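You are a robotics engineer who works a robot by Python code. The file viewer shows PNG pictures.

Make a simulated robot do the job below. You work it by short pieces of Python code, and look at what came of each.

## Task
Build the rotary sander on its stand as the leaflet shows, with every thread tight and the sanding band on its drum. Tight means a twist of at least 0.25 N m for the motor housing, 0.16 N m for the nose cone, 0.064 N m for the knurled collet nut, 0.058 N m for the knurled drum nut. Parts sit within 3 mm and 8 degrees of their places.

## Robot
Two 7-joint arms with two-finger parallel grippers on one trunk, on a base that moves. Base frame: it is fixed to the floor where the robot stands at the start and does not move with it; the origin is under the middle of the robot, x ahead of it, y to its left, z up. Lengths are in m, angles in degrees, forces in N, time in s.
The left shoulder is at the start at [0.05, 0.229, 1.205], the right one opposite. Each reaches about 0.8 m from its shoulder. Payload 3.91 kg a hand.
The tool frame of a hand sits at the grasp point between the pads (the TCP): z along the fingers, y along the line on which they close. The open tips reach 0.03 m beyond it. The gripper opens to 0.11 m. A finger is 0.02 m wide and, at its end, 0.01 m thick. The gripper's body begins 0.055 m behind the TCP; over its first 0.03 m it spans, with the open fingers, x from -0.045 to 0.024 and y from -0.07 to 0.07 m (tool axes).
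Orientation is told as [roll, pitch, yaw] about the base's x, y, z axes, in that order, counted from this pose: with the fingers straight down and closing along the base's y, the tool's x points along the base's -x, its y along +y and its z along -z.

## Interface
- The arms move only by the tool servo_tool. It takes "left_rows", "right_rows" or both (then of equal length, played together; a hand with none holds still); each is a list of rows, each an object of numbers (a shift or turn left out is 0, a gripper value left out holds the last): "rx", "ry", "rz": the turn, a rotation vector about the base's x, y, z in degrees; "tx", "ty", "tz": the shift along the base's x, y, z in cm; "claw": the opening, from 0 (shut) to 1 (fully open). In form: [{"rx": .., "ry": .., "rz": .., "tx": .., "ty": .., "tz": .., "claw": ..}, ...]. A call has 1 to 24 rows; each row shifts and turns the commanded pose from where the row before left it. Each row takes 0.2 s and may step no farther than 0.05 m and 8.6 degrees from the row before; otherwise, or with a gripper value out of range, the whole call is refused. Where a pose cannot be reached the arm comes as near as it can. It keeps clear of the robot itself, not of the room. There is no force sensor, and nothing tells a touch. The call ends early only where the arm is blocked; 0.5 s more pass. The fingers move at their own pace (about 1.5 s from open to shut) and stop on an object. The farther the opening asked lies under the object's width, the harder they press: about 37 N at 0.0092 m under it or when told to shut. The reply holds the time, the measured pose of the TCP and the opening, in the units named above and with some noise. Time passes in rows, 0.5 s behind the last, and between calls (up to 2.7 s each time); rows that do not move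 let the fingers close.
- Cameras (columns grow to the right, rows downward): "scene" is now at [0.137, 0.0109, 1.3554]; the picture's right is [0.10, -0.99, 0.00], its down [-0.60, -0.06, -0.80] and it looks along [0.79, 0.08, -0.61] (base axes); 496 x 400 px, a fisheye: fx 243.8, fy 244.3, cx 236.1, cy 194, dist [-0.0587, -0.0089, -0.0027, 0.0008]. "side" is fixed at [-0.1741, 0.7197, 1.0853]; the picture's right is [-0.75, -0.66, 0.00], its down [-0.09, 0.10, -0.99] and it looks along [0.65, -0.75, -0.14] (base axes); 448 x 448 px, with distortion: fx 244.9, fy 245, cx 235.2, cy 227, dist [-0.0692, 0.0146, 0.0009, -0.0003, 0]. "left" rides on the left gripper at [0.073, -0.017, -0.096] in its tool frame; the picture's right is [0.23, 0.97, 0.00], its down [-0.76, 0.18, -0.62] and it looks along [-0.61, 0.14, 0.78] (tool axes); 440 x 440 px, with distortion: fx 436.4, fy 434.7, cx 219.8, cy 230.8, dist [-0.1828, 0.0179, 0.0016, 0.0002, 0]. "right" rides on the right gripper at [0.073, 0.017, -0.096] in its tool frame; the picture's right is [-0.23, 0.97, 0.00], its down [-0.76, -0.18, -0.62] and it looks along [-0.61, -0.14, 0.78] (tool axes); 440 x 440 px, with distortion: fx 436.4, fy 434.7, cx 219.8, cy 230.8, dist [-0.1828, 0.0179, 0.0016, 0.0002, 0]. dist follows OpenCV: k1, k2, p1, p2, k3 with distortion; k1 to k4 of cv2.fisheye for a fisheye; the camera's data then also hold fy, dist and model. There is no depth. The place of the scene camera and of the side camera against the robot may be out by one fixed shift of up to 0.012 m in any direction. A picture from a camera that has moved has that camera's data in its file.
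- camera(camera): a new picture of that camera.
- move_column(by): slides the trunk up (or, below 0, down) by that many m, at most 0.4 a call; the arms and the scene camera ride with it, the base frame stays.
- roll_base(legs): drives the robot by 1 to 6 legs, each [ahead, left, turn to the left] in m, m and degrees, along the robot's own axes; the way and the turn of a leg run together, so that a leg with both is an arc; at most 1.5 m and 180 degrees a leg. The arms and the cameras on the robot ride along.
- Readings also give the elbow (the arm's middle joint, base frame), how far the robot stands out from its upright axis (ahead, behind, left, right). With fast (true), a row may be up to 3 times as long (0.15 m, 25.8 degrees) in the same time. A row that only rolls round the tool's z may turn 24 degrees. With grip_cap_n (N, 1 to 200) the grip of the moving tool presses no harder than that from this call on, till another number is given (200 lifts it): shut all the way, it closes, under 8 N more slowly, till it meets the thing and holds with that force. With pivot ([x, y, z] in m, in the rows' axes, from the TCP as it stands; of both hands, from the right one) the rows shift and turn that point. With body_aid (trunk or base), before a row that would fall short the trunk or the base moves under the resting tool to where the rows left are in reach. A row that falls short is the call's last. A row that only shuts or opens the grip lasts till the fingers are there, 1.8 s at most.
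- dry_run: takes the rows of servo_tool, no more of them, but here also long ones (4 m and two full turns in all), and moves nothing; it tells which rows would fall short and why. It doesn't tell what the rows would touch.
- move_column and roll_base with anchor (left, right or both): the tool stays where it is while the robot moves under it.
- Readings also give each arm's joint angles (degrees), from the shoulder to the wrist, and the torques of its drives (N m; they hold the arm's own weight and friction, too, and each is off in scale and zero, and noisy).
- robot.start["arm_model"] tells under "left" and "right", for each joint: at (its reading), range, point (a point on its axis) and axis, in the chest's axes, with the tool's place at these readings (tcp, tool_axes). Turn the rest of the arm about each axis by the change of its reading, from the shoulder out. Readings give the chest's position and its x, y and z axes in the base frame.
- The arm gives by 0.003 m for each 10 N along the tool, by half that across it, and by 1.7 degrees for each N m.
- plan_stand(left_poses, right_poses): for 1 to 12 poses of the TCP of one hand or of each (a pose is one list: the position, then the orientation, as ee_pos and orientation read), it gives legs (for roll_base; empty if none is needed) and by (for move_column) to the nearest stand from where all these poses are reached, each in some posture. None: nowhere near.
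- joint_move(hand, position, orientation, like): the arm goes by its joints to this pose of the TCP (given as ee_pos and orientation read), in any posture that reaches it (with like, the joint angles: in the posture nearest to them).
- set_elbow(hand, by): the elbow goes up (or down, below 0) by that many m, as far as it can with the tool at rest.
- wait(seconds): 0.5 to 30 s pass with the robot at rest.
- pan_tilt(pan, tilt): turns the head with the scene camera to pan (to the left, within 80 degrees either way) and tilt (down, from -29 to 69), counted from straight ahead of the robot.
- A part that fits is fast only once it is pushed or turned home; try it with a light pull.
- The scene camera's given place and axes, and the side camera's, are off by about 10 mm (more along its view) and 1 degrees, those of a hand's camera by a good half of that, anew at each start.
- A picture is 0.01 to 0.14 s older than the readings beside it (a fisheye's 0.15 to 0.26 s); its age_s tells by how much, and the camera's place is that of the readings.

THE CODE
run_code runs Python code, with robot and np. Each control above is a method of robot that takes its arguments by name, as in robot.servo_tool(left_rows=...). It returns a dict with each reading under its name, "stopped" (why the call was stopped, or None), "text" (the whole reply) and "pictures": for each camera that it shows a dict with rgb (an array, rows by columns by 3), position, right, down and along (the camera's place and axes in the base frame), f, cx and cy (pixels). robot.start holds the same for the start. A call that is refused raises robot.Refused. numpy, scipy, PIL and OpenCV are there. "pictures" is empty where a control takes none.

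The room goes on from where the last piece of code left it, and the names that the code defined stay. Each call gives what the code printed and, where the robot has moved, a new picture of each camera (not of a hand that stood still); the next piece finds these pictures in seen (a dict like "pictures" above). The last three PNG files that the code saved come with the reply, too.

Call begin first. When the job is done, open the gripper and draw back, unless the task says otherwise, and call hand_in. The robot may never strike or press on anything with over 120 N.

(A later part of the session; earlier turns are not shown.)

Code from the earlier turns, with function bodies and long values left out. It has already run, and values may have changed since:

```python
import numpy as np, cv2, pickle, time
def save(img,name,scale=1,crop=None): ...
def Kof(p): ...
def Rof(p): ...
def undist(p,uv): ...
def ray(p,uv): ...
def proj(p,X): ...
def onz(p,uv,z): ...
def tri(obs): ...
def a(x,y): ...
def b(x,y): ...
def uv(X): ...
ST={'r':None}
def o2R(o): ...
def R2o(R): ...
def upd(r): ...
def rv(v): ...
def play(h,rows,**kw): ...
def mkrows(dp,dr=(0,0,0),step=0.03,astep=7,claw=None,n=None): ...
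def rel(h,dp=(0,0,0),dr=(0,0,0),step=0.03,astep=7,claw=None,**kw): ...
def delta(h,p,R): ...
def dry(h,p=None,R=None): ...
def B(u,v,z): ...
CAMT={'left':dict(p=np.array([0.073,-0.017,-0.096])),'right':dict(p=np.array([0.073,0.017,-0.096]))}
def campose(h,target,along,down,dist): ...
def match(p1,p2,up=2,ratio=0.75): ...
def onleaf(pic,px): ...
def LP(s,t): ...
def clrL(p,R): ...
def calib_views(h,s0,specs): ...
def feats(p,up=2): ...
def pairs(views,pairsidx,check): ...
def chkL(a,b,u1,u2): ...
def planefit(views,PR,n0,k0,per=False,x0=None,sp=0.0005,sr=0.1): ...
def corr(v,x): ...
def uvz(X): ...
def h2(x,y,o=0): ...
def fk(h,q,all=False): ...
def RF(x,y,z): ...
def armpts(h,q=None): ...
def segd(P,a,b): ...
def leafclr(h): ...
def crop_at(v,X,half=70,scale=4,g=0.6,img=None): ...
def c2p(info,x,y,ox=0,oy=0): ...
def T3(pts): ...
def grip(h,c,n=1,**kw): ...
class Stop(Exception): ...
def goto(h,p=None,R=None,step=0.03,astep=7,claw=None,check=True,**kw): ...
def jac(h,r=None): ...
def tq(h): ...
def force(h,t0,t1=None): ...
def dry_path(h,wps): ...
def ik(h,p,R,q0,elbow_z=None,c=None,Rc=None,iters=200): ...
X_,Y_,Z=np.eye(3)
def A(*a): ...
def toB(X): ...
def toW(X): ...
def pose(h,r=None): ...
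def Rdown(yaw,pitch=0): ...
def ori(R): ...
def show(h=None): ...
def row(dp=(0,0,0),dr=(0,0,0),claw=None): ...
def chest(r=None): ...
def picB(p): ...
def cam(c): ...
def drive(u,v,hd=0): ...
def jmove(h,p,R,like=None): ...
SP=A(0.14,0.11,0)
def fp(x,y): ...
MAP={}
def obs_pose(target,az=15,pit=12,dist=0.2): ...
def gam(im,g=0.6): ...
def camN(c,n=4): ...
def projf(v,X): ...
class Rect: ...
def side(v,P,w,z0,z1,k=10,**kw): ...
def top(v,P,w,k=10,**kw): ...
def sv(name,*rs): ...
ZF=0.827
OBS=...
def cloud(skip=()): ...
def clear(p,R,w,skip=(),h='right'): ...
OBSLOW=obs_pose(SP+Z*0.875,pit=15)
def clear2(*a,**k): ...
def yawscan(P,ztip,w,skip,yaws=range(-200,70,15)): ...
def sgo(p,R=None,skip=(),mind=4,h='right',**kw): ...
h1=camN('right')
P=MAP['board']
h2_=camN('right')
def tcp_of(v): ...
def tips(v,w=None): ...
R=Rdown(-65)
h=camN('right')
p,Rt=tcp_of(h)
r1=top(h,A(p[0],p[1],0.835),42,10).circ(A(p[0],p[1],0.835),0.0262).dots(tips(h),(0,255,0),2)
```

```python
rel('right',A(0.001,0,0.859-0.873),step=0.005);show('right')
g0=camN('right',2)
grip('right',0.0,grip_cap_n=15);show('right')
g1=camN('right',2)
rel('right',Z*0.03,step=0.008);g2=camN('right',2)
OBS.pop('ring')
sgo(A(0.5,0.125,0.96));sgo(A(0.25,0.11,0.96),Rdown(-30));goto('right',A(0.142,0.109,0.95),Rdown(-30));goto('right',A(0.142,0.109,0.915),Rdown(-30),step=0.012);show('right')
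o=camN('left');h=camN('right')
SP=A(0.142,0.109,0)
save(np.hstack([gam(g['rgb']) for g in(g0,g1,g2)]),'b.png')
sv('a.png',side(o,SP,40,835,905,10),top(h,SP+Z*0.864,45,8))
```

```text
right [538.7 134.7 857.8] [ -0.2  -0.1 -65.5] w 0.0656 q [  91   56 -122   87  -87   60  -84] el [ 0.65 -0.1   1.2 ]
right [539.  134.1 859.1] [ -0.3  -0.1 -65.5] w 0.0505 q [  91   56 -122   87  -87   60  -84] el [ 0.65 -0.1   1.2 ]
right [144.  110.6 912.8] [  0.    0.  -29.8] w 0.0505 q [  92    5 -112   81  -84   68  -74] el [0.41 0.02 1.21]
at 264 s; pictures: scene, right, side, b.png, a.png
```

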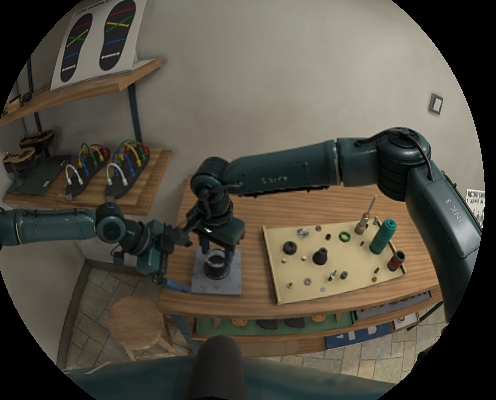

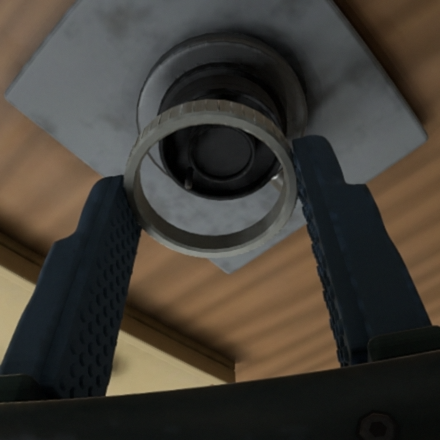

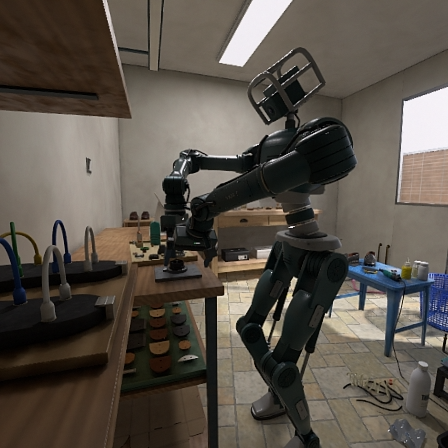

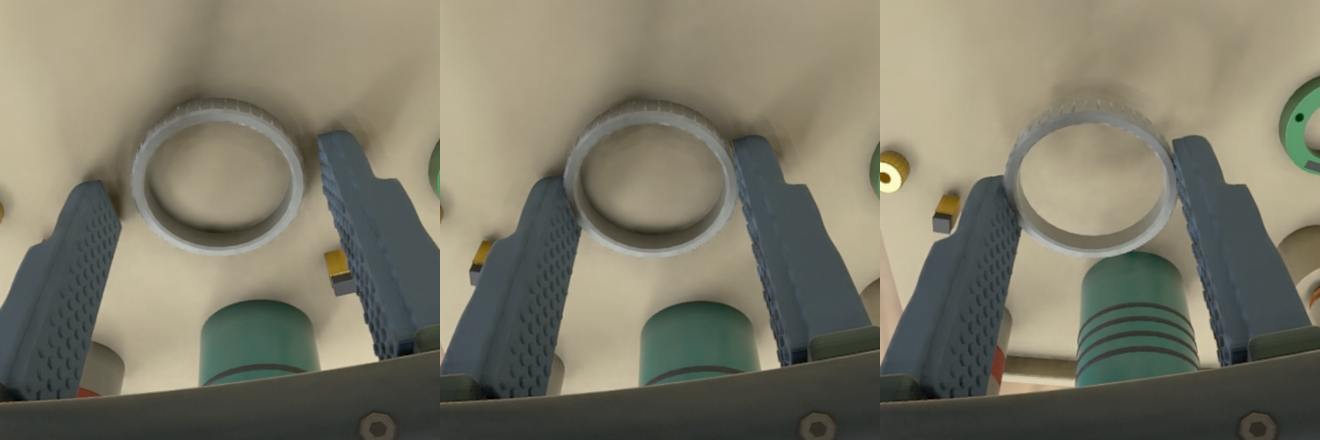

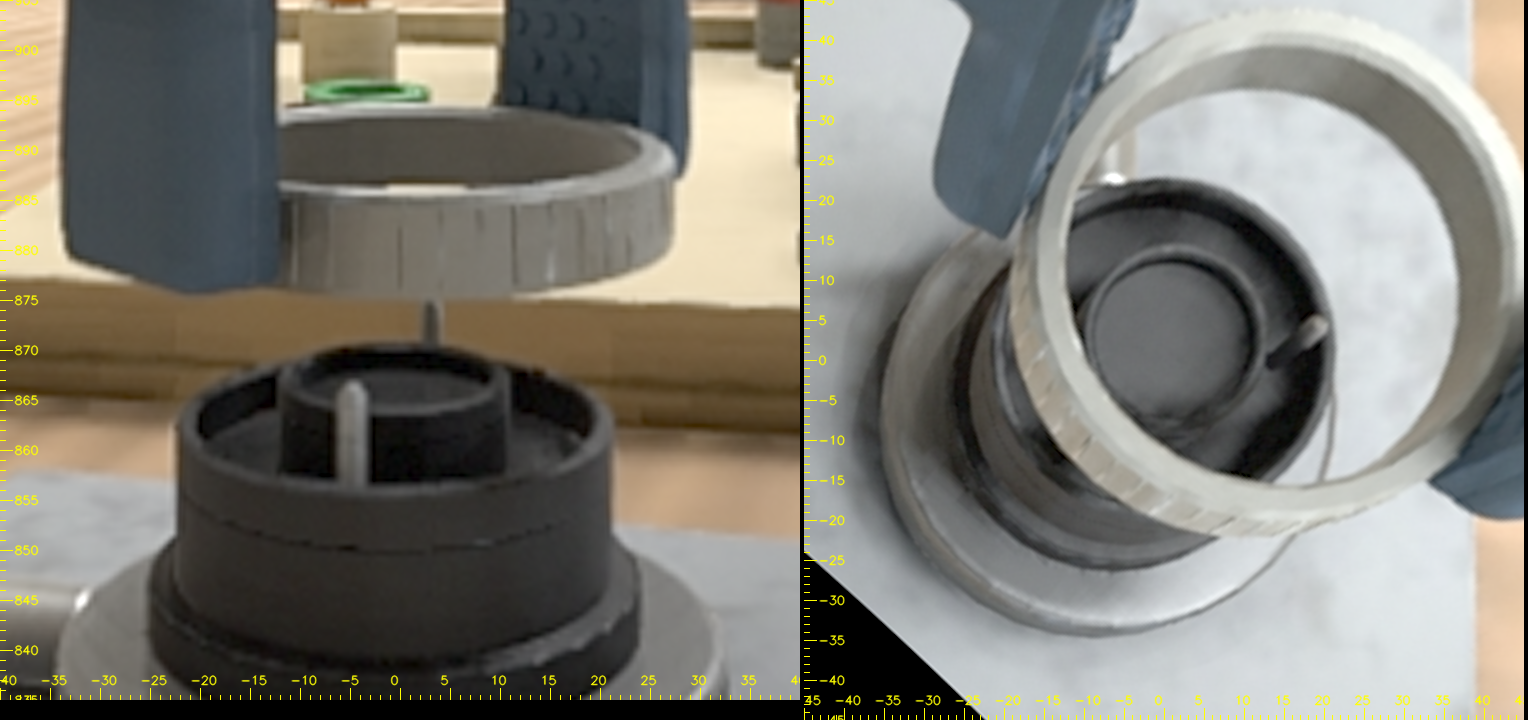

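```python
lib5 = r'''
from scipy.ndimage import map_coordinates, gaussian_filter
from scipy.optimize import least_squares
class Body:
    # segs: (rin,rout,z0,z1[,rout_top]) mm, circs: (r,z) mm, sils: (r,z0,z1) mm ; pos in m
    def __init__(s,name,segs,circs,sils=(),pos=(0,0,0)):
        s.name=name;s.segs=[tuple(x) for x in segs];s.circs=np.array(circs,float).reshape(-1,2);s.sils=np.array(sils,float).reshape(-1,3);s.pos=np.array(pos,float)
    def inside(s,P,eps=0.25):
        L=(P-s.pos)*1000;r=np.hypot(L[...,0],L[...,1]);z=L[...,2];m=np.zeros(r.shape,bool)
        for g in s.segs:
            ro=g[1] if len(g)<5 else g[1]+(g[4]-g[1])*np.clip((z-g[2])/(g[3]-g[2]),0,1)
            m|=(r>(g[0]+eps if g[0]>0 else -1))&(r<ro-eps)&(z>g[2]+eps*0.5)&(z<g[3]-eps*0.5)
        return m
    def samples(s,v,dens=0.8):
        P=[];T=[];I=[];d=v['position'][:2]-s.pos[:2];L=np.linalg.norm(d)*1000;a0=np.arctan2(d[1],d[0])
        for i,(r,z) in enumerate(s.circs):
            t=a0+np.linspace(0,2*np.pi,int(max(24,min(120,2*np.pi*r/dens))),endpoint=False)
            P.append(np.c_[r*np.cos(t),r*np.sin(t),z+0*t]);T.append(np.c_[-np.sin(t),np.cos(t),0*t]);I+=[i]*len(t)
        for i,(r,z0,z1) in enumerate(s.sils):
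            z=np.linspace(z0,z1,int(max(4,min(40,(z1-z0)/dens))))
            for sg in(-1,1):
                t=a0+sg*np.arccos(min(1,r/L));P.append(np.c_[r*np.cos(t)+0*z,r*np.sin(t)+0*z,z]);T.append(np.tile(Z,(len(z),1)));I+=[len(s.circs)+i]*len(z)
        return np.vstack(P)/1000,np.vstack(T),np.array(I)
def fingers_in(P,hand):
    if hand is None: return np.zeros(P.shape[:-1],bool)
    p,R,w=hand;L=(P-p)@R;ax=np.abs(L[...,0]);ay=np.abs(L[...,1])-w/2;z=L[...,2]
    return (ax<0.012)&(ay>-0.0005)&(((ay<0.012)&(z<0.0315))|((ay<0.02)&(z<0.01)))
def visible(v,P,bodies,hand):
    d=v['position']-P;d/=np.linalg.norm(d,axis=1)[:,None]
    s_=np.r_[np.arange(0.0003,0.01,0.0003),np.arange(0.01,0.09,0.0008)];Q=P[:,None]+d[:,None]*s_[None,:,None]
    m=fingers_in(Q,hand)
    for b in bodies: m|=b.inside(Q)
    uvp=projf(v,P);ok=(uvp>4).all(1)&(uvp<435).all(1)
    if v['name']=='left': ok&=uvp[:,1]<290+uvp[:,0]*0.15
    if v['name']=='right': ok&=uvp[:,1]<398-uvp[:,0]*0.12
    return ~m.any(1)&ok
def grads(v):
    if 'G' not in v:
        im=255*(np.clip(np.asarray(v['rgb'],float),0,255)/255)**0.6
        v['G']=[[gaussian_filter(im[...,c],0.6,order=o) for o in((0,1),(1,0))] for c in range(3)]
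    return v['G']
def gmag(v,uvp,n,order=3):
    G=grads(v);co=[uvp[...,1],uvp[...,0]];s_=0
    if 'GS' not in v:
        from scipy.ndimage import spline_filter
        v['GS']=[[spline_filter(g,3) for g in gg] for gg in G]
    for gx,gy in (v['GS'] if order==3 else G):
        s_=s_+(map_coordinates(gx,co,order=order,prefilter=False,mode='nearest')*n[...,0]+map_coordinates(gy,co,order=order,prefilter=False,mode='nearest')*n[...,1])**2
    return np.sqrt(s_/3)
def esamp(v,b,bodies,hand):
    P,T,I=b.samples(v);m=visible(v,P+b.pos,bodies,hand);P,T,I=P[m],T[m],I[m]
    u=projf(v,P+b.pos);t=projf(v,P+b.pos+T*1e-4)-u;t/=np.linalg.norm(t,axis=1)[:,None]+1e-12
    return P,I,u,np.c_[-t[:,1],t[:,0]]
def snap(v,u,n,sw):
    s_=np.arange(-sw,sw+1e-6,0.1);g=gmag(v,u[:,None]+n[:,None]*s_[None,:,None],n[:,None])
    pk=np.zeros_like(g,bool);pk[:,1:-1]=(g[:,1:-1]>=g[:,:-2])&(g[:,1:-1]>g[:,2:])
    sc=np.where(pk,g*np.exp(-(s_/sw)**2),0);j=sc.argmax(1);gg=g[np.arange(len(j)),j]
    w=np.where(sc.max(1)>0,gg**2/(gg**2+4.**2),0)*(gg>1.2)
    return s_[j],w
def shiftv(v,t):
    v2=dict(v);v2['position']=v['position']+t;return v2
def fit1(v,b,bodies,hand,coarse=0.003,sd=0.001,sw=1.6):
    """shift t of body b that fits view v; depth held by a prior. returns t, rms px, n, info matrix"""
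    grads(v);gmag(v,np.zeros((1,2)),np.zeros((1,2)))
    p0=b.pos.copy();c=p0+Z*np.mean(np.r_[b.circs[:,1],b.sils[:,1:].ravel()])/1000
    a=c-v['position'];L=np.linalg.norm(a);a/=L;e1=np.cross(a,Z);e1/=np.linalg.norm(e1);e2=np.cross(a,e1);E=np.array([e1,e2,a])
    t=np.zeros(3)
    if coarse:
        P,I,u,n=esamp(v,b,bodies,hand);g=np.arange(-coarse,coarse+1e-9,L/436*0.6)
        J=[(projf(v,P+p0+e*1e-4)-u)/1e-4 for e in(e1,e2)]
        UU=u[None,None]+g[:,None,None,None]*J[0]+g[None,:,None,None]*J[1]
        sc=np.sqrt(gmag(v,UU,n,1)).mean(-1);i,j=np.unravel_index(sc.argmax(),sc.shape);t=g[i]*e1+g[j]*e2
    for it in range(4):
        b.pos=p0+t;P,I,u,n=esamp(v,b,bodies,hand)
        d,w=snap(v,u,n,sw if it<2 else sw*0.75)
        J=np.stack([((projf(v,P+b.pos+e*1e-4)-u)*n).sum(1)/1e-4 for e in np.eye(3)],1);dt=np.zeros(3)
        for k in range(5):
            r=d-J@dt;ww=w/(1+(r/0.35)**2);H=(J*ww[:,None]).T@J/0.3**2/6
            dt=np.linalg.solve(H+np.outer(a,a)/sd**2+np.eye(3)*1e3,(J*ww[:,None]).T@d/0.3**2/6-np.outer(a,a)@t/sd**2)
        t=t+dt
    b.pos=p0;r=d-J@dt
    return t,float(np.sqrt((ww*r*r).sum()/ww.sum())),float(ww.sum()/max(1,len(ww))),H
def refine(views,b,bodies,hand,sw=2.0,iters=4,apply=True):
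    """refine r,z of each circle and r of each silhouette (views already registered)"""
    for it in range(iters):
        nc=len(b.circs);rows={i:[] for i in range(nc+len(b.sils))}
        for v in views:
            P,I,u,n=esamp(v,b,bodies,hand);d,w=snap(v,u,n,sw);er=P*[1,1,0];er/=np.linalg.norm(er,axis=1)[:,None]
            J=np.stack([((projf(v,P+b.pos+e*1e-4)-u)*n).sum(1)/0.1 for e in(er,Z)],1)
            for i in rows: rows[i].append(np.c_[J,d,w][I==i])
        out=[]
        for i,x in rows.items():
            x=np.vstack(x);y=np.zeros(2)
            for k in range(5):
                r=x[:,2]-x[:,:2]@y;ww=x[:,3]/(1+(r/0.5)**2);y=np.linalg.solve((x[:,:2]*ww[:,None]).T@x[:,:2]+np.eye(2)*2,(x[:,:2]*ww[:,None]).T@x[:,2])
            if i<nc: b.circs[i]+=y
            else: b.sils[i-nc,0]+=y[0]
            out.append(round(ww.sum()/max(1,len(ww)),2))
        sw=max(1.2,sw*0.8)
    print(b.name,'circs',np.round(b.circs,2).tolist(),'sils',np.round(b.sils,2).tolist(),'q',out)
def overlay(rc,bodies,hand,cols=((255,0,0),(0,255,0),(0,200,255))):
    for b,c in zip(bodies,cols):
        if len(b.circs)+len(b.sils)==0: continue
        P,I,u,n=esamp(rc.v,b,bodies,hand);rc.dots((P+b.pos)[::2],c,1)
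    return rc
def hand_of(v):
    p,R=tcp_of(v);return (p,R,v['w'])
def register(v,b,bodies=None,hand=None,**kw):
    t,rms,q,H=fit1(v,b,bodies or [b],hand,**kw);v2=shiftv(v,-t);v2['reg']=(np.round(t*1000,2),round(rms,2),round(q,2));return v2
'''
open('lib5.py','w').write(lib5);exec(lib5)
STAND=Body('stand',[(0,33.3,834,842),(0,24.5,842,847),(0,21.7,847,859),(19.7,21.7,859,863),(0,11.5,859,866),(10,11.5,866,868)],
  [(21.7,863),(19.7,863),(11.5,868),(10,868),(24.5,842),(33.3,842)],[(21.7,849,862),(33.3,835,840)],SP)
RING=Body('ring',[(22.3,26.1,-9,0)],[(22.4,0),(26.1,0),(22.3,-9),(26.1,-9)],[(26.1,-8,-1)],tcp_of(h)[0]*[1,1,0]+Z*0.890)
hd=hand_of(h)
h_=register(h,STAND,[STAND,RING],hd,coarse=0.004);o_=register(o,STAND,[STAND,RING],hd,coarse=0.004);print(h_['reg'],o_['reg'])
hd=hand_of(h_)
for k in range(2):
    refine([h_,o_],STAND,[STAND,RING],hd);h_=register(h_,STAND,[STAND,RING],hd,coarse=0);o_=register(o_,STAND,[STAND,RING],hd,coarse=0);print(h_['reg'],o_['reg'])
for v in(h_,o_): print(fit1(v,RING,[STAND,RING],hd,coarse=0.004)[:3])
sv('a.png',overlay(side(o_,SP,40,830,900,10),[STAND,RING],hd),overlay(top(h_,SP+Z*0.864,45,8),[STAND,RING],hd))
```

```text
(array([ 0.38,  1.96, -0.61]), 0.37, 0.29) (array([-0.04,  0.67,  0.04]), 0.34, 0.31)
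stand circs [[21.71, 863.11], [19.98, 863.57], [11.52, 867.14], [9.98, 867.7], [24.56, 843.08], [33.15, 841.71]] sils [[21.75, 849.0, 862.0], [33.19, 835.0, 840.0]] q [np.float64(0.5), np.float64(0.41), np.float64(0.51), np.float64(0.52), np.float64(0.66), np.float64(0.43), np.float64(0.49), np.float64(0.82)]
(array([ 0.16, -0.08, -0.19]), 0.3, 0.42) (array([ 0.15, -0.  , -0.02]), 0.28, 0.49)
stand circs [[21.71, 863.16], [20.0, 863.57], [11.39, 867.09], [9.95, 867.73], [24.5, 842.98], [33.16, 841.64]] sils [[21.68, 849.0, 862.0], [33.21, 835.0, 840.0]] q [np.float64(0.54), np.float64(0.48), np.float64(0.57), np.float64(0.57), np.float64(0.7), np.float64(0.38), np.float64(0.51), np.float64(0.71)]
(array([ 0.03, -0.03, -0.05]), 0.3, 0.42) (array([ 0.04,  0.01, -0.01]), 0.28, 0.48)
(array([ 0.0001, -0.0014, -0.0008]), 0.29146870274445497, 0.37320959607382165)
(array([ 0.0005, -0.0017,  0.0002]), 0.30309741150212005, 0.45235766936907706)
at 264 s; pictures: a.png
```

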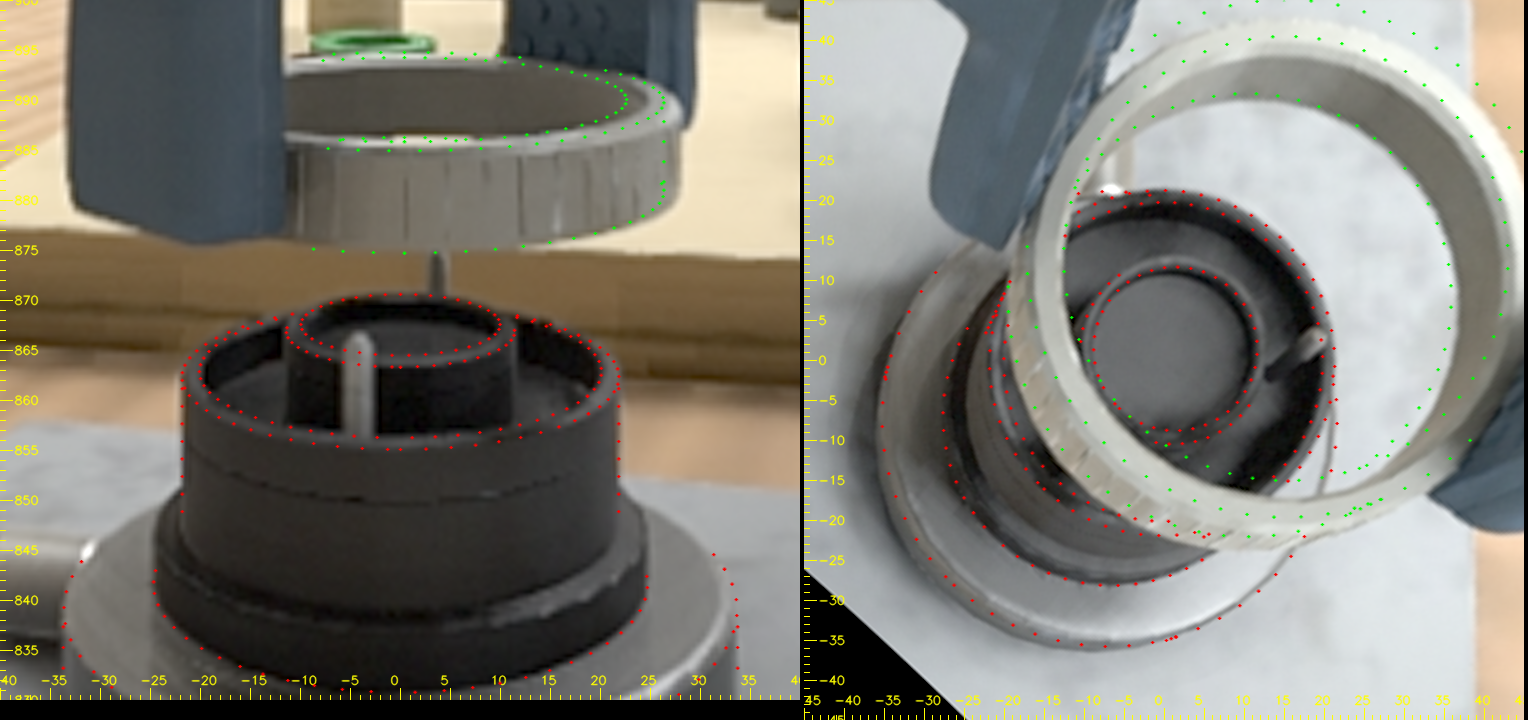

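```python
lib6 = r'''
def fit2(views,b,bodies,hand,coarse=0.003,n=2):
    for it in range(n):
        As=np.zeros((3,3));bs=np.zeros(3);ts=[];qs=[]
        c=b.pos+Z*np.mean(np.r_[b.circs[:,1],b.sils[:,1:].ravel()])/1000
        for v in views:
            t,rms,q,H=fit1(v,b,bodies,hand,coarse=coarse if it==0 else 0,sd=0.0003)
            a=c+t-v['position'];a/=np.linalg.norm(a);M=np.eye(3)-np.outer(a,a);As+=M;bs+=M@t;ts.append((M,t));qs.append(round(q,2))
        D=np.linalg.solve(As,bs);b.pos=b.pos+D
    b.res=round(float(max(np.linalg.norm(M@(t-D)) for M,t in ts))*1000,2);b.q=[float(x) for x in qs]
    return b.pos
LAST={}
def look(T,Pt,others=(),n=3,cT=0.003,cP=0.0015):
    """register both cameras on target T, then locate held part Pt (Pt.inhand: offset in the hand camera's frame)"""
    o=camN('left',n);h=camN('right',n);bodies=[T,Pt]+list(others)
    if 'opos' in LAST and np.linalg.norm(o['position']-LAST['oraw'])<0.0035: 
        LAST['oraw']=o['position'].copy();o=shiftv(o,LAST['opos']-o['position']);co=0.0015
    else: LAST['oraw']=o['position'].copy();co=0.004
    if getattr(Pt,'inhand',None) is not None: Pt.pos=h['position']+Rof(h)@Pt.inhand
    h=register(h,T,bodies,hand_of(h),coarse=cT)
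    if getattr(Pt,'inhand',None) is not None: Pt.pos=h['position']+Rof(h)@Pt.inhand
    else: Pt.pos=Pt.pos-h['reg'][0]/1000
    hd=hand_of(h);o=register(o,T,bodies,hd,coarse=co);LAST['opos']=o['position'].copy()
    fit2([h,o],Pt,bodies,hd,coarse=cP)
    ih=Rof(h).T@(Pt.pos-h['position'])
    if getattr(Pt,'inhand',None) is None: Pt.inhand=ih
    Pt.slip=(ih-Pt.inhand)*1000
    LAST.update(o=o,h=h,hd=hd,bodies=bodies)
    return o,h
def rep(T,Pt,extra=''):
    d=(Pt.pos-T.pos)*1000
    print(f'd=({d[0]:+.2f},{d[1]:+.2f}) z={Pt.pos[2]*1000:.2f} res={Pt.res} q={Pt.q} regq={LAST["h"]["reg"][2]},{LAST["o"]["reg"][2]} slip={np.round(Pt.slip[:2],2)}',extra)
def view2(name,z0,z1,zt,w=30,k=12,wt=None,P=None,ov=True):
    P=SP if P is None else P;wt=wt or w
    a=side(LAST['o'],P,w,z0,z1,k);b=top(LAST['h'],A(P[0],P[1],zt/1000),wt,min(k,int((z1-z0)*k/2/wt+1)))
    if ov: overlay(a,LAST['bodies'],LAST['hd']);overlay(b,LAST['bodies'],LAST['hd'])
    sv(name,a,b)
'''
open('lib6.py','w').write(lib6);exec(lib6)
for k in range(2):
    fit2([h_,o_],RING,[STAND,RING],hd);print(RING.pos,RING.res,RING.q);refine([h_,o_],RING,[STAND,RING],hd)
fit2([h_,o_],RING,[STAND,RING],hd)
RING.inhand=Rof(h_).T@(RING.pos-h_['position']);pt,Rt=tcp_of(h_);print('in tool',Rt.T@(RING.pos-pt)*1000)
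d=SP+Z*0.880-RING.pos;rel('right',d,step=0.004)
for i in range(3):
    t_=time.time();look(STAND,RING);rep(STAND,RING,round(time.time()-t_,1))
    d=(SP-RING.pos)*[1,1,0];rel('right',d-Z*0.001)
look(STAND,RING);rep(STAND,RING)
view2('a.png',835,895,864,36,10,40)
```

```text
[0.1446 0.1075 0.8903] 0.08 [0.35, 0.45]
ring circs [[22.17, -0.15], [26.01, -0.19], [23.13, -9.17], [25.87, -9.04]] sils [[26.23, -8.0, -1.0]] q [np.float64(0.57), np.float64(0.43), np.float64(0.9), np.float64(0.75), np.float64(0.61)]
[0.1445 0.1075 0.8904] 0.01 [0.55, 0.42]
ring circs [[22.15, -0.17], [25.98, -0.17], [23.13, -9.25], [25.78, -9.15]] sils [[26.19, -8.0, -1.0]] q [np.float64(0.6), np.float64(0.43), np.float64(0.9), np.float64(0.76), np.float64(0.6)]
in tool [-0.0059 -0.1389 23.5005]
d=(-0.89,+0.40) z=881.59 res=0.05 q=[0.57, 0.31] regq=0.42,0.49 slip=[-0.04 -0.09] 3.6
d=(-0.69,+0.05) z=881.53 res=0.31 q=[0.58, 0.41] regq=0.41,0.49 slip=[-0.22 -0.2 ] 3.8
d=(+0.89,-0.15) z=879.52 res=0.29 q=[0.57, 0.46] regq=0.4,0.47 slip=[-0.2  -0.16] 3.6
d=(+0.13,+0.08) z=879.11 res=0.38 q=[0.56, 0.49] regq=0.39,0.47 slip=[-0.27 -0.29]
at 266 s; pictures: scene, right, side, a.png
```

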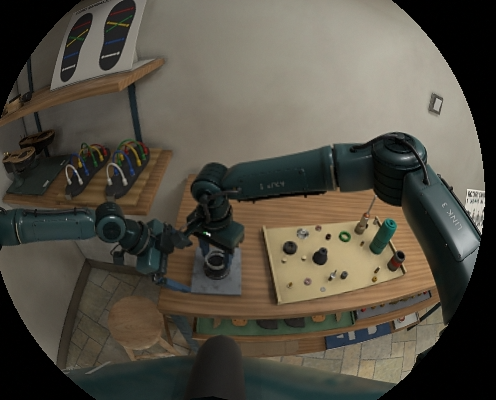

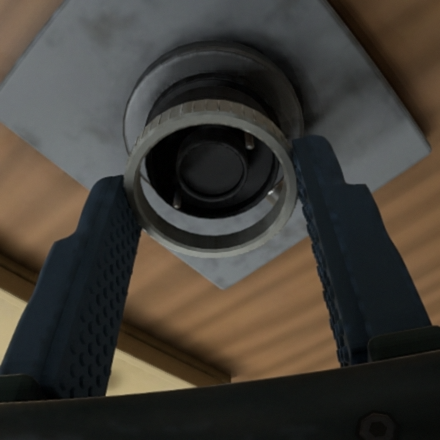

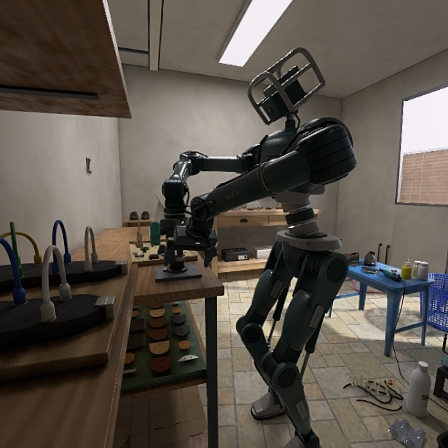

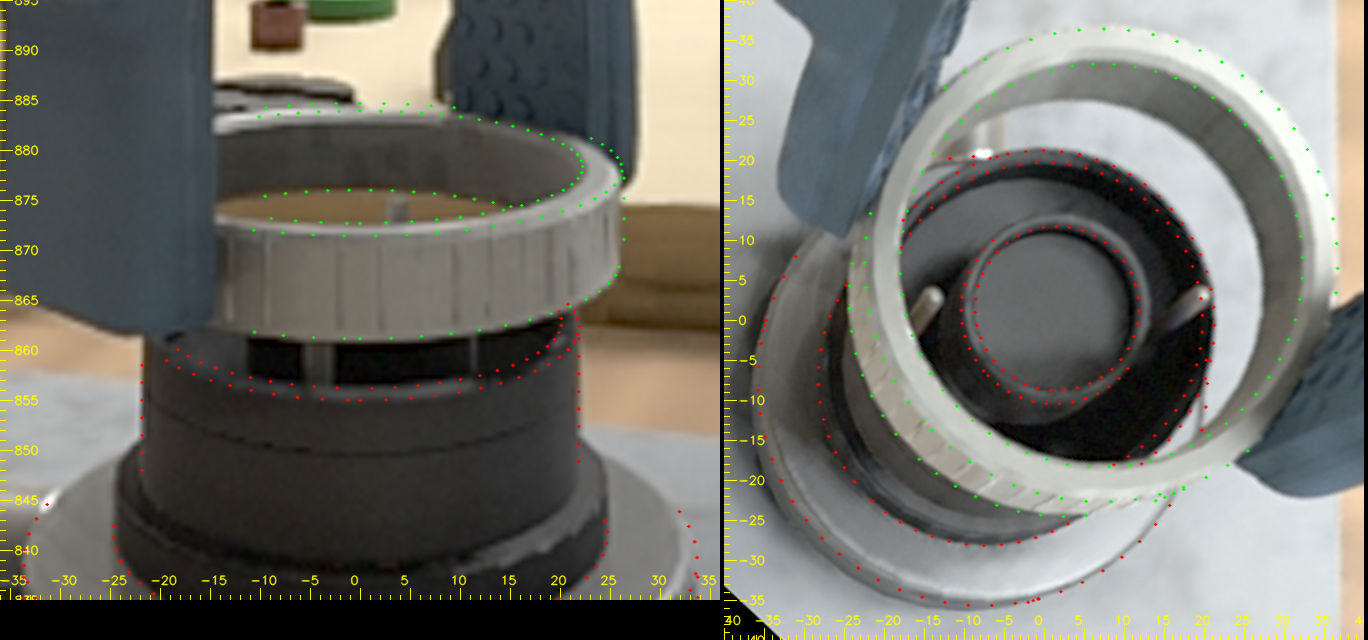

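```python
lib7 = r'''
def descend(T,Pt,zgoal,step=1.5,fmax=8,gain=0.7,others=(),off=(0,0),nmax=30,corr_until=None,t0=None,lk=None,quiet=False):
    lk=lk or (lambda:look(T,Pt,others,n=2,cT=0.002,cP=0.001))
    f=np.zeros(6);cum=0
    for i in range(nmax):
        z=Pt.pos[2]*1000
        if z<=zgoal+0.3: print('at goal');break
        e=(T.pos-Pt.pos)*[1,1,0]+A(off[0],off[1],0)/1000
        if corr_until is not None and z<corr_until: e=e*0
        e=e*gain;e*=min(1,0.0008/max(1e-9,np.linalg.norm(e)))
        dz=min(step,max(0.6,z-zgoal));rel('right',e-Z*dz/1000);lk()
        if t0 is None: t0=tq('right');LAST['t0']=t0
        f=force('right',t0);cum=max(0,cum*0.9+dz-(z-Pt.pos[2]*1000))
        if not quiet or f[2]<-4: rep(T,Pt,f'F={np.round(-f[:3],1)} lag={cum:.1f}')
        if -f[2]>fmax or cum>1+fmax*0.35: print('contact');break
    if quiet: rep(T,Pt,f'F={np.round(-f[:3],1)} lag={cum:.1f}')
'''
open('lib7.py','w').write(lib7);exec(lib7)
descend(STAND,RING,853,step=1.8,fmax=7)
view2('a.png',830,885,857,36,10,40)
```

```text
d=(-0.36,+0.09) z=876.39 res=0.3 q=[0.6, 0.45] regq=0.4,0.51 slip=[-0.2 -0.2] F=[-0. -0. -0.] lag=0.0
d=(+0.18,+0.68) z=874.36 res=0.23 q=[0.32, 0.43] regq=0.31,0.4 slip=[-0.18 -0.21] F=[-2.8  2.3 -1.3] lag=0.0
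d=(+0.87,+0.24) z=872.63 res=0.32 q=[0.58, 0.44] regq=0.39,0.44 slip=[-0.21 -0.23] F=[-1.7  2.3 -0.8] lag=0.1
d=(+0.08,-0.14) z=869.95 res=0.12 q=[0.51, 0.41] regq=0.29,0.42 slip=[0.13 0.21] F=[-1.3  0.7 -0.1] lag=0.0
d=(-0.08,+0.10) z=869.21 res=0.05 q=[0.58, 0.39] regq=0.39,0.37 slip=[-0.04 -0.22] F=[-2.4  2.2 -0.7] lag=1.1
d=(-0.09,-0.05) z=867.57 res=0.03 q=[0.6, 0.43] regq=0.29,0.37 slip=[-0.02 -0.11] F=[-0.1  0.5 -0.3] lag=1.1
d=(-0.20,-0.45) z=865.41 res=0.12 q=[0.61, 0.43] regq=0.33,0.37 slip=[0.1  0.05] F=[-1.9  3.  -1.3] lag=0.6
d=(-0.18,-0.36) z=863.35 res=0.07 q=[0.29, 0.47] regq=0.28,0.43 slip=[-0.08 -0.07] F=[-0.1  0.6 -0.1] lag=0.3
d=(-0.08,+0.19) z=862.43 res=0.1 q=[0.41, 0.51] regq=0.29,0.42 slip=[0.07 0.2 ] F=[0.3 0.4 0.2] lag=1.2
d=(-0.07,+0.35) z=861.36 res=0.08 q=[0.43, 0.5] regq=0.31,0.42 slip=[0.09 0.19] F=[0.2 0.2 0.3] lag=1.8
d=(+0.58,-0.38) z=859.04 res=0.04 q=[0.39, 0.48] regq=0.27,0.39 slip=[ 0.04 -0.01] F=[-4.8  2.9 -2.1] lag=1.1
d=(+0.32,-0.17) z=858.09 res=0.29 q=[0.35, 0.47] regq=0.35,0.39 slip=[-0.2  -0.29] F=[-0.4 -0.1  1.5] lag=1.8
d=(+0.38,+0.11) z=857.75 res=0.08 q=[0.33, 0.45] regq=0.35,0.38 slip=[-0.04 -0.27] F=[ 0.5 -0.4  6. ] lag=3.1
d=(+0.32,+0.25) z=857.59 res=0.0 q=[0.33, 0.47] regq=0.35,0.42 slip=[ 0.01 -0.24] F=[ 1.8 -2.8  9.7] lag=4.4
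contact
at 274 s; pictures: scene, right, side, a.png
```

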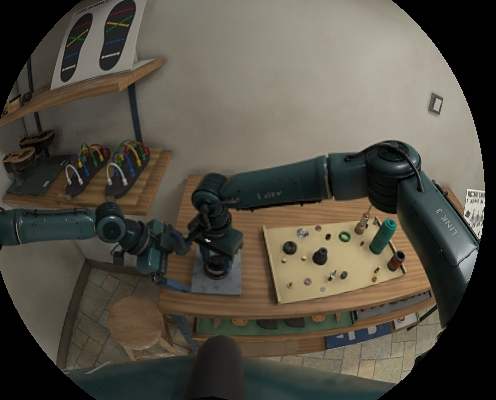

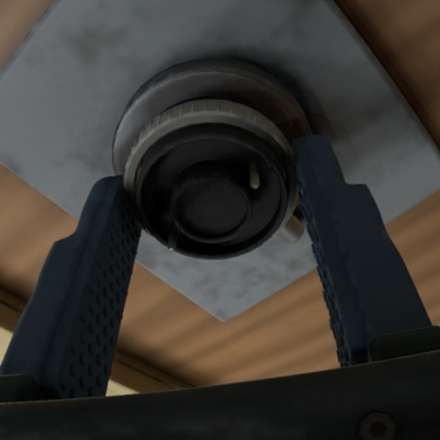

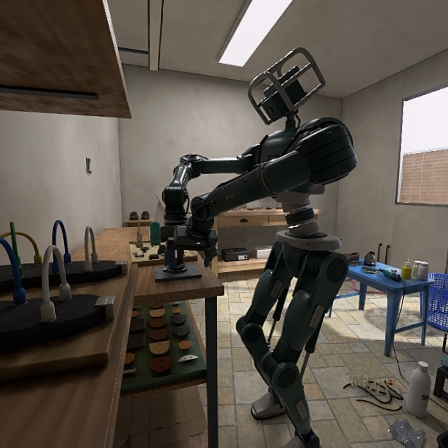

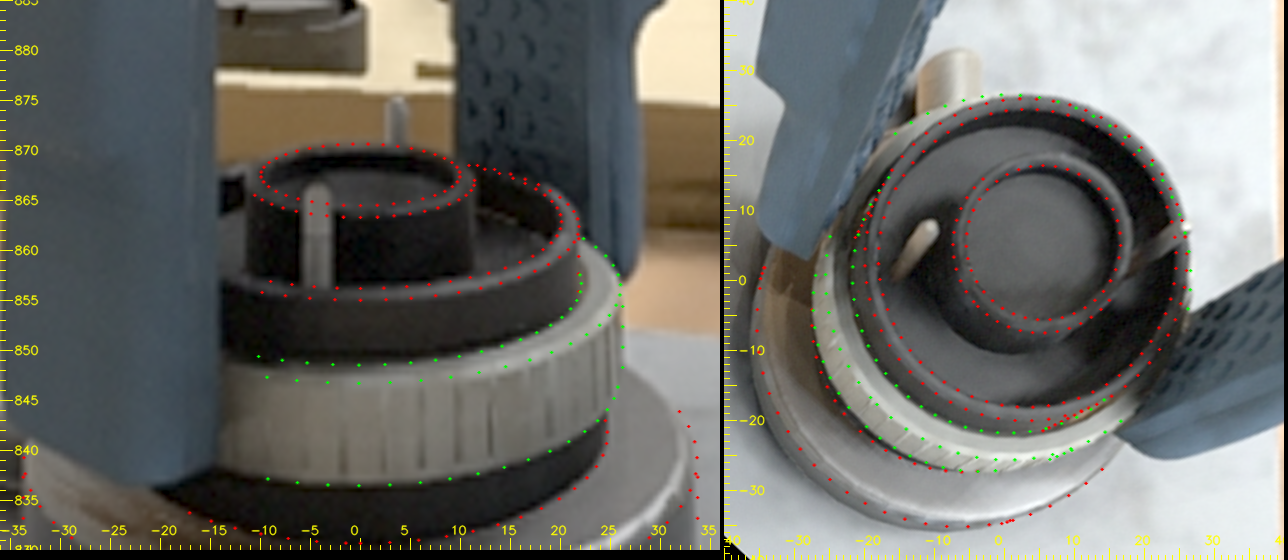

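```python
t0=LAST['t0']
for i in range(5):
    rel('right',Z*0.0016);look(STAND,RING,n=2,cT=0.002,cP=0.001);f=force('right',t0);rep(STAND,RING,f'F={np.round(-f[:3],1)}')
    if RING.pos[2]>0.8592: break
```

```text
d=(+0.30,+0.23) z=857.61 res=0.04 q=[0.34, 0.5] regq=0.33,0.39 slip=[-0.01 -0.22] F=[-1.8  1.9  3.9]
d=(+0.33,+0.26) z=857.61 res=0.01 q=[0.33, 0.49] regq=0.35,0.41 slip=[ 0.02 -0.27] F=[-2.5  2.7  2. ]
d=(+0.36,+0.23) z=857.60 res=0.01 q=[0.32, 0.45] regq=0.35,0.38 slip=[-0.   -0.28] F=[-2.4  2.9 -0.1]
d=(+0.71,-0.06) z=858.63 res=0.06 q=[0.39, 0.5] regq=0.25,0.39 slip=[ 0.03 -0.05] F=[-2.6  1.9 -2.5]
d=(+0.26,-0.01) z=860.71 res=0.0 q=[0.46, 0.51] regq=0.31,0.4 slip=[0.   0.01] F=[-2.3  2.  -2.3]
at 277 s; pictures: scene, right, side
```

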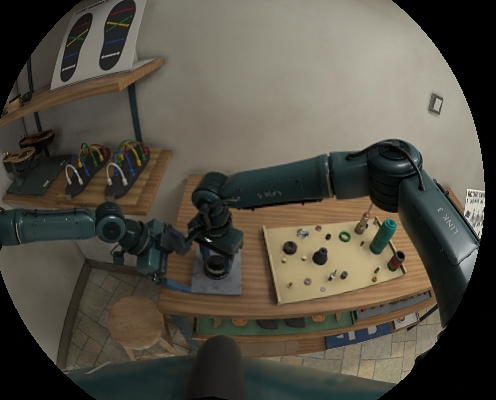

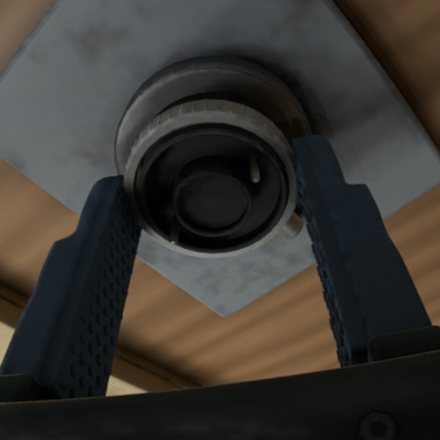

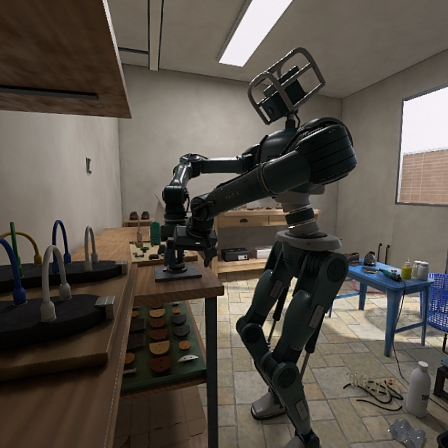

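```python
grip('right',0.0,grip_cap_n=30)
descend(STAND,RING,853,step=2.0,fmax=20,t0=t0)
for i in range(8):
    rel('right',Z*0.002);look(STAND,RING,n=2,cT=0.002,cP=0.001);f=force('right',t0);rep(STAND,RING,f'F={np.round(-f[:3],1)}')
    if RING.pos[2]>0.8585 or f[2]>7: break
```

```text
d=(+0.18,+0.03) z=859.95 res=0.06 q=[0.46, 0.5] regq=0.31,0.38 slip=[0.05 0.05] F=[-0.4  0.8 -0.2] lag=1.2
d=(+0.39,+0.22) z=858.00 res=0.04 q=[0.4, 0.45] regq=0.3,0.38 slip=[0.03 0.04] F=[ 0.2 -0.   0.1] lag=1.2
d=(+0.07,+0.03) z=857.82 res=0.07 q=[0.36, 0.46] regq=0.3,0.4 slip=[-0.02 -0.05] F=[1.1 0.4 3.4] lag=2.9
d=(-0.02,+0.14) z=857.58 res=0.02 q=[0.4, 0.46] regq=0.3,0.38 slip=[0.01 0.03] F=[3.  0.8 7.9] lag=4.3
d=(-0.12,+0.14) z=857.56 res=0.01 q=[0.42, 0.46] regq=0.29,0.39 slip=[-0.03  0.07] F=[ 4.2  0.7 12.2] lag=5.9
d=(-0.11,+0.22) z=857.49 res=0.04 q=[0.4, 0.49] regq=0.29,0.4 slip=[0.01 0.14] F=[ 6.2 -0.8 18.8] lag=7.2
d=(-0.04,+0.19) z=857.47 res=0.02 q=[0.39, 0.44] regq=0.3,0.41 slip=[-0.01  0.16] F=[ 3.4  0.1 21.1] lag=8.5
contact
d=(-0.10,+0.14) z=857.55 res=0.03 q=[0.41, 0.49] regq=0.3,0.42 slip=[-0.03  0.18] F=[ 0.3  2.2 12.6]
d=(-0.11,+0.18) z=857.49 res=0.02 q=[0.39, 0.49] regq=0.29,0.38 slip=[0.02 0.16] F=[-0.9  3.6  7.8]
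d=(-0.13,+0.14) z=857.52 res=0.02 q=[0.4, 0.48] regq=0.29,0.39 slip=[-0.01  0.14] F=[-1.1  3.9  6.2]
d=(+0.04,+0.07) z=857.45 res=0.02 q=[0.39, 0.49] regq=0.29,0.37 slip=[0.03 0.04] F=[-2.3  4.7  2. ]
d=(-0.42,-0.67) z=857.64 res=0.06 q=[0.4, 0.49] regq=0.3,0.41 slip=[0.08 0.15] F=[-4.   4.6 -0.6]
d=(-0.24,-0.73) z=857.72 res=0.04 q=[0.39, 0.45] regq=0.31,0.36 slip=[0.05 0.03] F=[-0.4  0.9 -0.6]
d=(-0.39,-1.26) z=860.21 res=0.3 q=[0.4, 0.5] regq=0.36,0.39 slip=[-0.19 -0.22] F=[-3.2  5.3 -2.6]
at 283 s; pictures: scene, side
```

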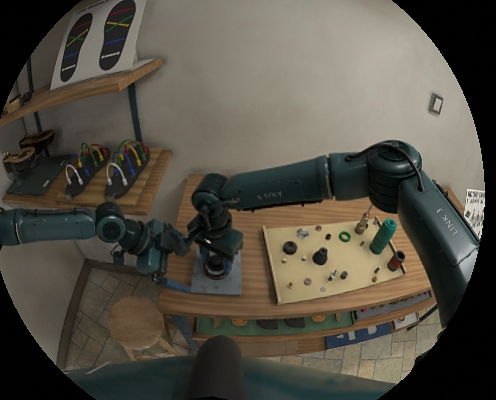

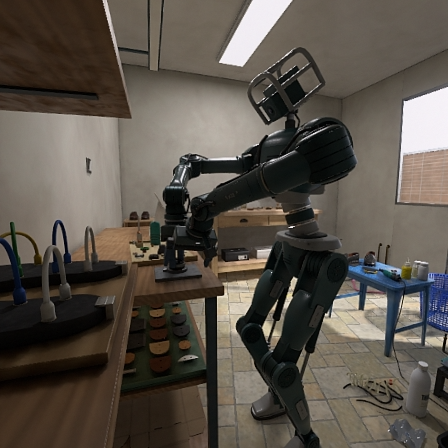

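```python
descend(STAND,RING,853,step=1.2,fmax=2.5,t0=t0,quiet=True)
grip('right',0.58);rel('right',Z*0.035,step=0.007)
o=camN('left');h=camN('right')
h_=register(h,STAND,[STAND,RING],hand_of(h));o_=register(shiftv(o,LAST['opos']-o['position']),STAND,[STAND,RING],hand_of(h_),coarse=0.0015);print(h_['reg'],o_['reg'],o_['position']-LAST['opos'])
fit2([h_,o_],RING,[STAND,RING],hand_of(h_));print(RING.pos,RING.res)
LAST.update(o=o_,h=h_,hd=hand_of(h_))
a=side(o_,SP,30,840,880,16);b=top(h_,SP+Z*0.872,25,14)
sv('a.png',a,b)
```

```text
d=(+0.14,+0.59) z=857.50 res=0.02 q=[0.35, 0.5] regq=0.31,0.42 slip=[-0.04 -0.17] F=[ 2.2 -0.6  5.9] lag=2.7
contact
d=(+0.14,+0.59) z=857.50 res=0.02 q=[0.35, 0.5] regq=0.31,0.42 slip=[-0.04 -0.17] F=[ 2.2 -0.6  5.9] lag=2.7
(array([-0.07,  1.84, -0.99]), 0.36, 0.37) (array([ 0.22, -0.24,  0.11]), 0.29, 0.44) [-0.0002  0.0002 -0.0001]
[0.1415 0.1096 0.8578] 0.01
at 288 s; pictures: scene, right, side, a.png
```

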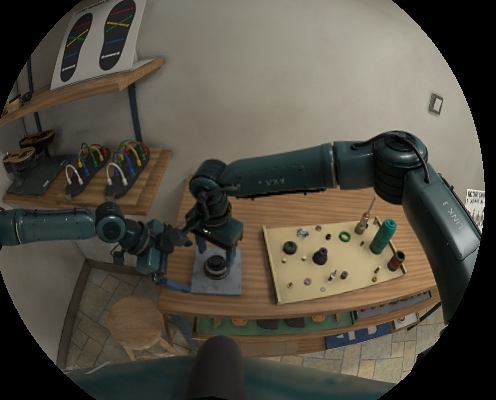

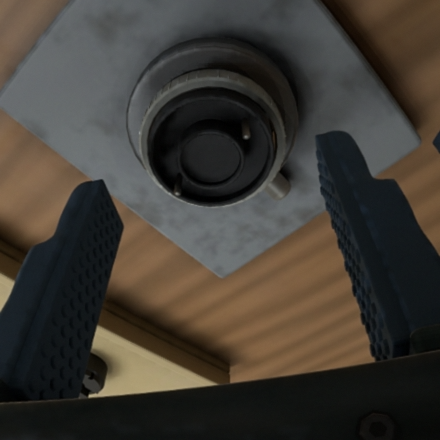

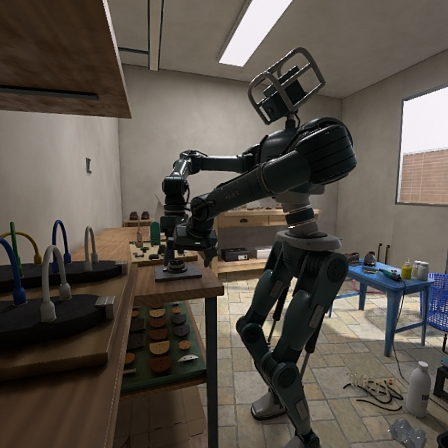

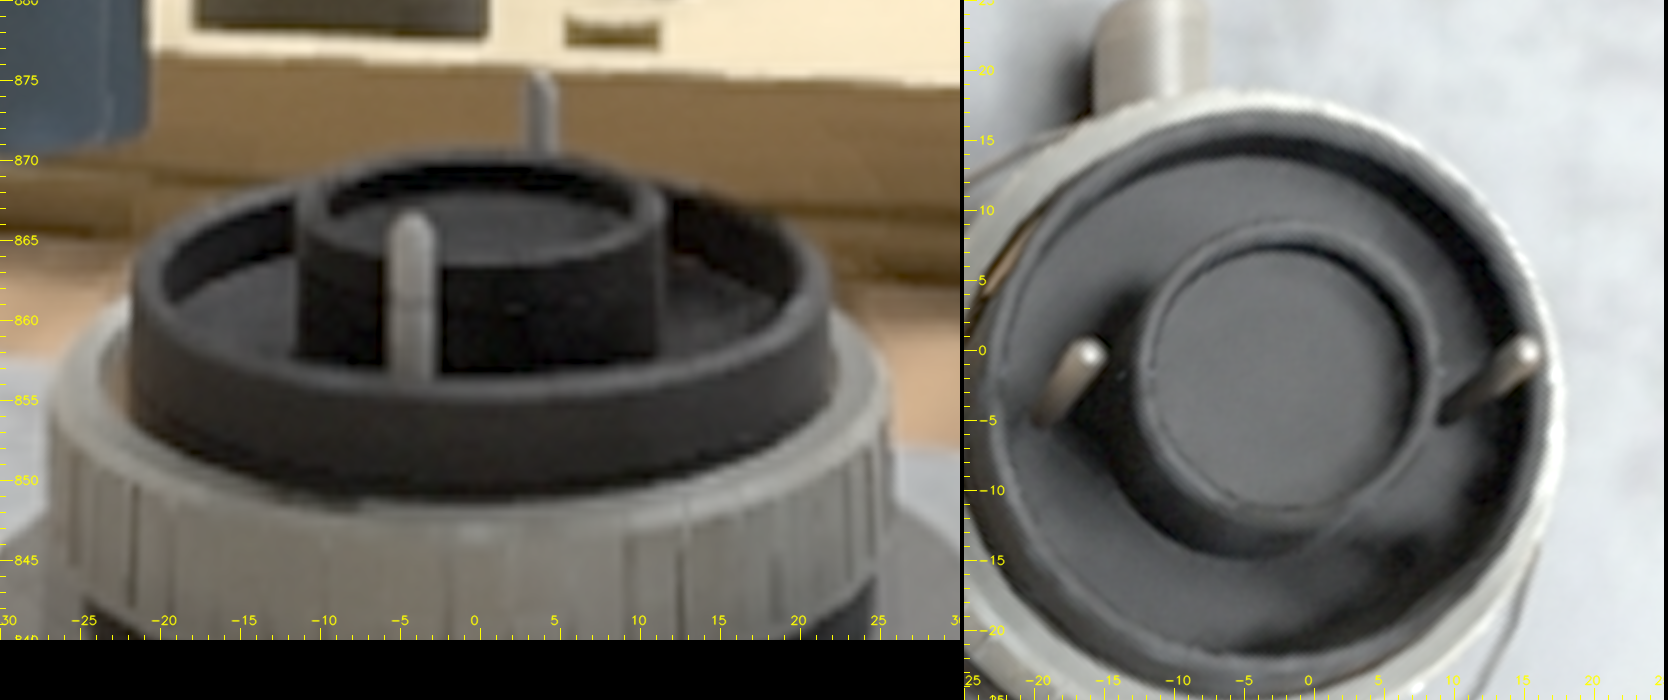

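```python
lib8 = r'''
def bestz(v): return (tcp_of(v)[0][2]+v['tcp'][0][2])/2
def locate(b,n=2,coarse=0.004,hand=True):
    """locate a part standing on the tray (its z known) from the right camera; returns view"""
    h=camN('right',n);h=shiftv(h,(h['tcp'][0]-tcp_of(h)[0])/2);z=b.pos[2]
    for it in range(2):
        t,rms,q,H=fit1(h,b,[b],hand_of(h),coarse=coarse if it==0 else 0,sd=0.0003)
        X=b.pos+t;c=Z*np.mean(b.circs[:,1])/1000;d=X+c-h['position'];b.pos=X+d*(z-X[2])/d[2]
    b.q=round(q,2);return h
def approach(b,key,yaw,w,ztip,ztop=None,hover=8,xoff=0,mind=3):
    R=Rdown(yaw);ztop=b.pos[2]*1000 if ztop is None else ztop
    off=-R[:,0]*xoff/1000
    sgo(A(b.pos[0],b.pos[1],(ztop+hover+30)/1000)+off,R,skip=[key],step=0.012,claw=w/110,mind=mind)
    h=locate(b);p=tcp_of(h)[0];print('hover',np.round((b.pos-p)*1000,1),b.q)
    goal=A(b.pos[0],b.pos[1],(ztip+30)/1000)+off
    c=clear2(goal,R,w/1000,[key]);assert c[0]>=mind,c
    rel('right',goal-p+Z*0.003,step=0.005)
    for i in range(3):
        h=locate(b,coarse=0.0015);p=tcp_of(h)[0];e=A(b.pos[0],b.pos[1],(ztip+30)/1000)+off-p;print('low',np.round(e*1000,1),b.q)
        if i>0 and np.linalg.norm(e[:2])<0.0008 and abs(e[2])<0.0006: break
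        if i<2: rel('right',e*[.8,.8,1 if i==0 else .7])
    LAST['pk']=h;return h
def grab(b,key,f=15,lift=0.03,ztop=None):
    grip('right',0.0,grip_cap_n=f);print('width',ST['r']['right_gripper_width'])
    h=locate(b,coarse=0.0015);b.inhand=Rof(h).T@(b.pos-h['position']);p,R=tcp_of(h);print('in tool',np.round(R.T@(b.pos-p)*1000,2),b.q)
    rel('right',Z*0.006,step=0.002);rel('right',Z*(lift-0.006),step=0.01);OBS.pop(key,None)
    h2=camN('right',2);p2,R2=tcp_of(h2);X=h2['position']+Rof(h2)@b.inhand
    w=max(12,b.circs[:,0].max()*1.7);k=int(220/w)
    a=overlay(top(h,b.pos,w,k),[b],hand_of(h));b.pos=X;c=overlay(top(h2,X,w,k),[b],hand_of(h2))
    sv('pk.png',a,c);print('width',ST['r']['right_gripper_width'])
def holes(v,c,r,angs,rad=1.6):
    """centroids of dark holes near given angles on plane z=c[2]"""
    out=[]
    for a in angs:
        P=np.asarray(c)+r/1000*A(np.cos(np.radians(a)),np.sin(np.radians(a)),0)
        for it in range(3):
            rc=top(v,P,3,10,grid=0);g=rc.raw.sum(2);yy,xx=np.mgrid[:60,:60];m=np.hypot(xx-30,yy-30)<rad*10+9
            w=np.clip((np.percentile(g[m],85)-g)/(np.percentile(g[m],85)-g[m].min())-0.3,0,0.4)*m
            P=rc.p2X((w*xx).sum()/w.sum(),(w*yy).sum()/w.sum())
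        out.append(P)
    out=np.array(out);d=out[0]-out[1]
    return np.degrees(np.arctan2(d[1],d[0])),np.linalg.norm(d)*1000,out.mean(0)
'''
open('lib8.py','w').write(lib8);exec(lib8)
ZF=0.826
RINGPOS=RING.pos.copy()
BOARD=Body('board',[(12,19.1,-6.8,0)],[(19.1,0),(12,0),(19.1,-6.8),(12,-6.8)],[(19.1,-6,-1)],A(0.5136,0.2159,0.8328))
for it in range(2):
    t=fit1(h2_,BOARD,[BOARD],hand_of(h2_),coarse=0.004,sd=0.0003)[0];X=BOARD.pos+t;d=X-h2_['position'];BOARD.pos=X+d*(0.8328-X[2])/d[2]
print(BOARD.pos,holes(h2_,BOARD.pos,15.7,[86.5,266.5]))
print(robot.dry_run(right_rows=mkrows((0,0,-0.02),(0,0,88),n=16))['text'])
goto('right',SP+Z*0.97,Rdown(-30));sgo(A(0.47,0.17,0.96),Rdown(-42),claw=0.45);sgo(A(*BOARD.pos[:2],0.91),Rdown(-42))
h=approach(BOARD,'board',-42,49,828.8)
print(holes(h,BOARD.pos,15.7,[86.5,266.5]))
sv('a.png',overlay(top(h,BOARD.pos,30,10),[BOARD],hand_of(h)).dots(tips(h),(0,255,0),2))
```

```text
[0.5146 0.2162 0.8328] (np.float64(86.4345781125102), np.float64(32.04094754062744), array([0.5148, 0.2162, 0.8328]))
every row is in reach
hover [  0.1   1.7 -39.4] 0.33
low [-0.3 -1.  -2.2] 0.33
low [0.1 0.3 0.7] 0.35
low [-0.   1.   0.2] 0.3
(np.float64(86.67524261622337), np.float64(32.10027050203796), array([0.514 , 0.219 , 0.8328]))
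at 296 s; pictures: scene, right, side, a.png
```

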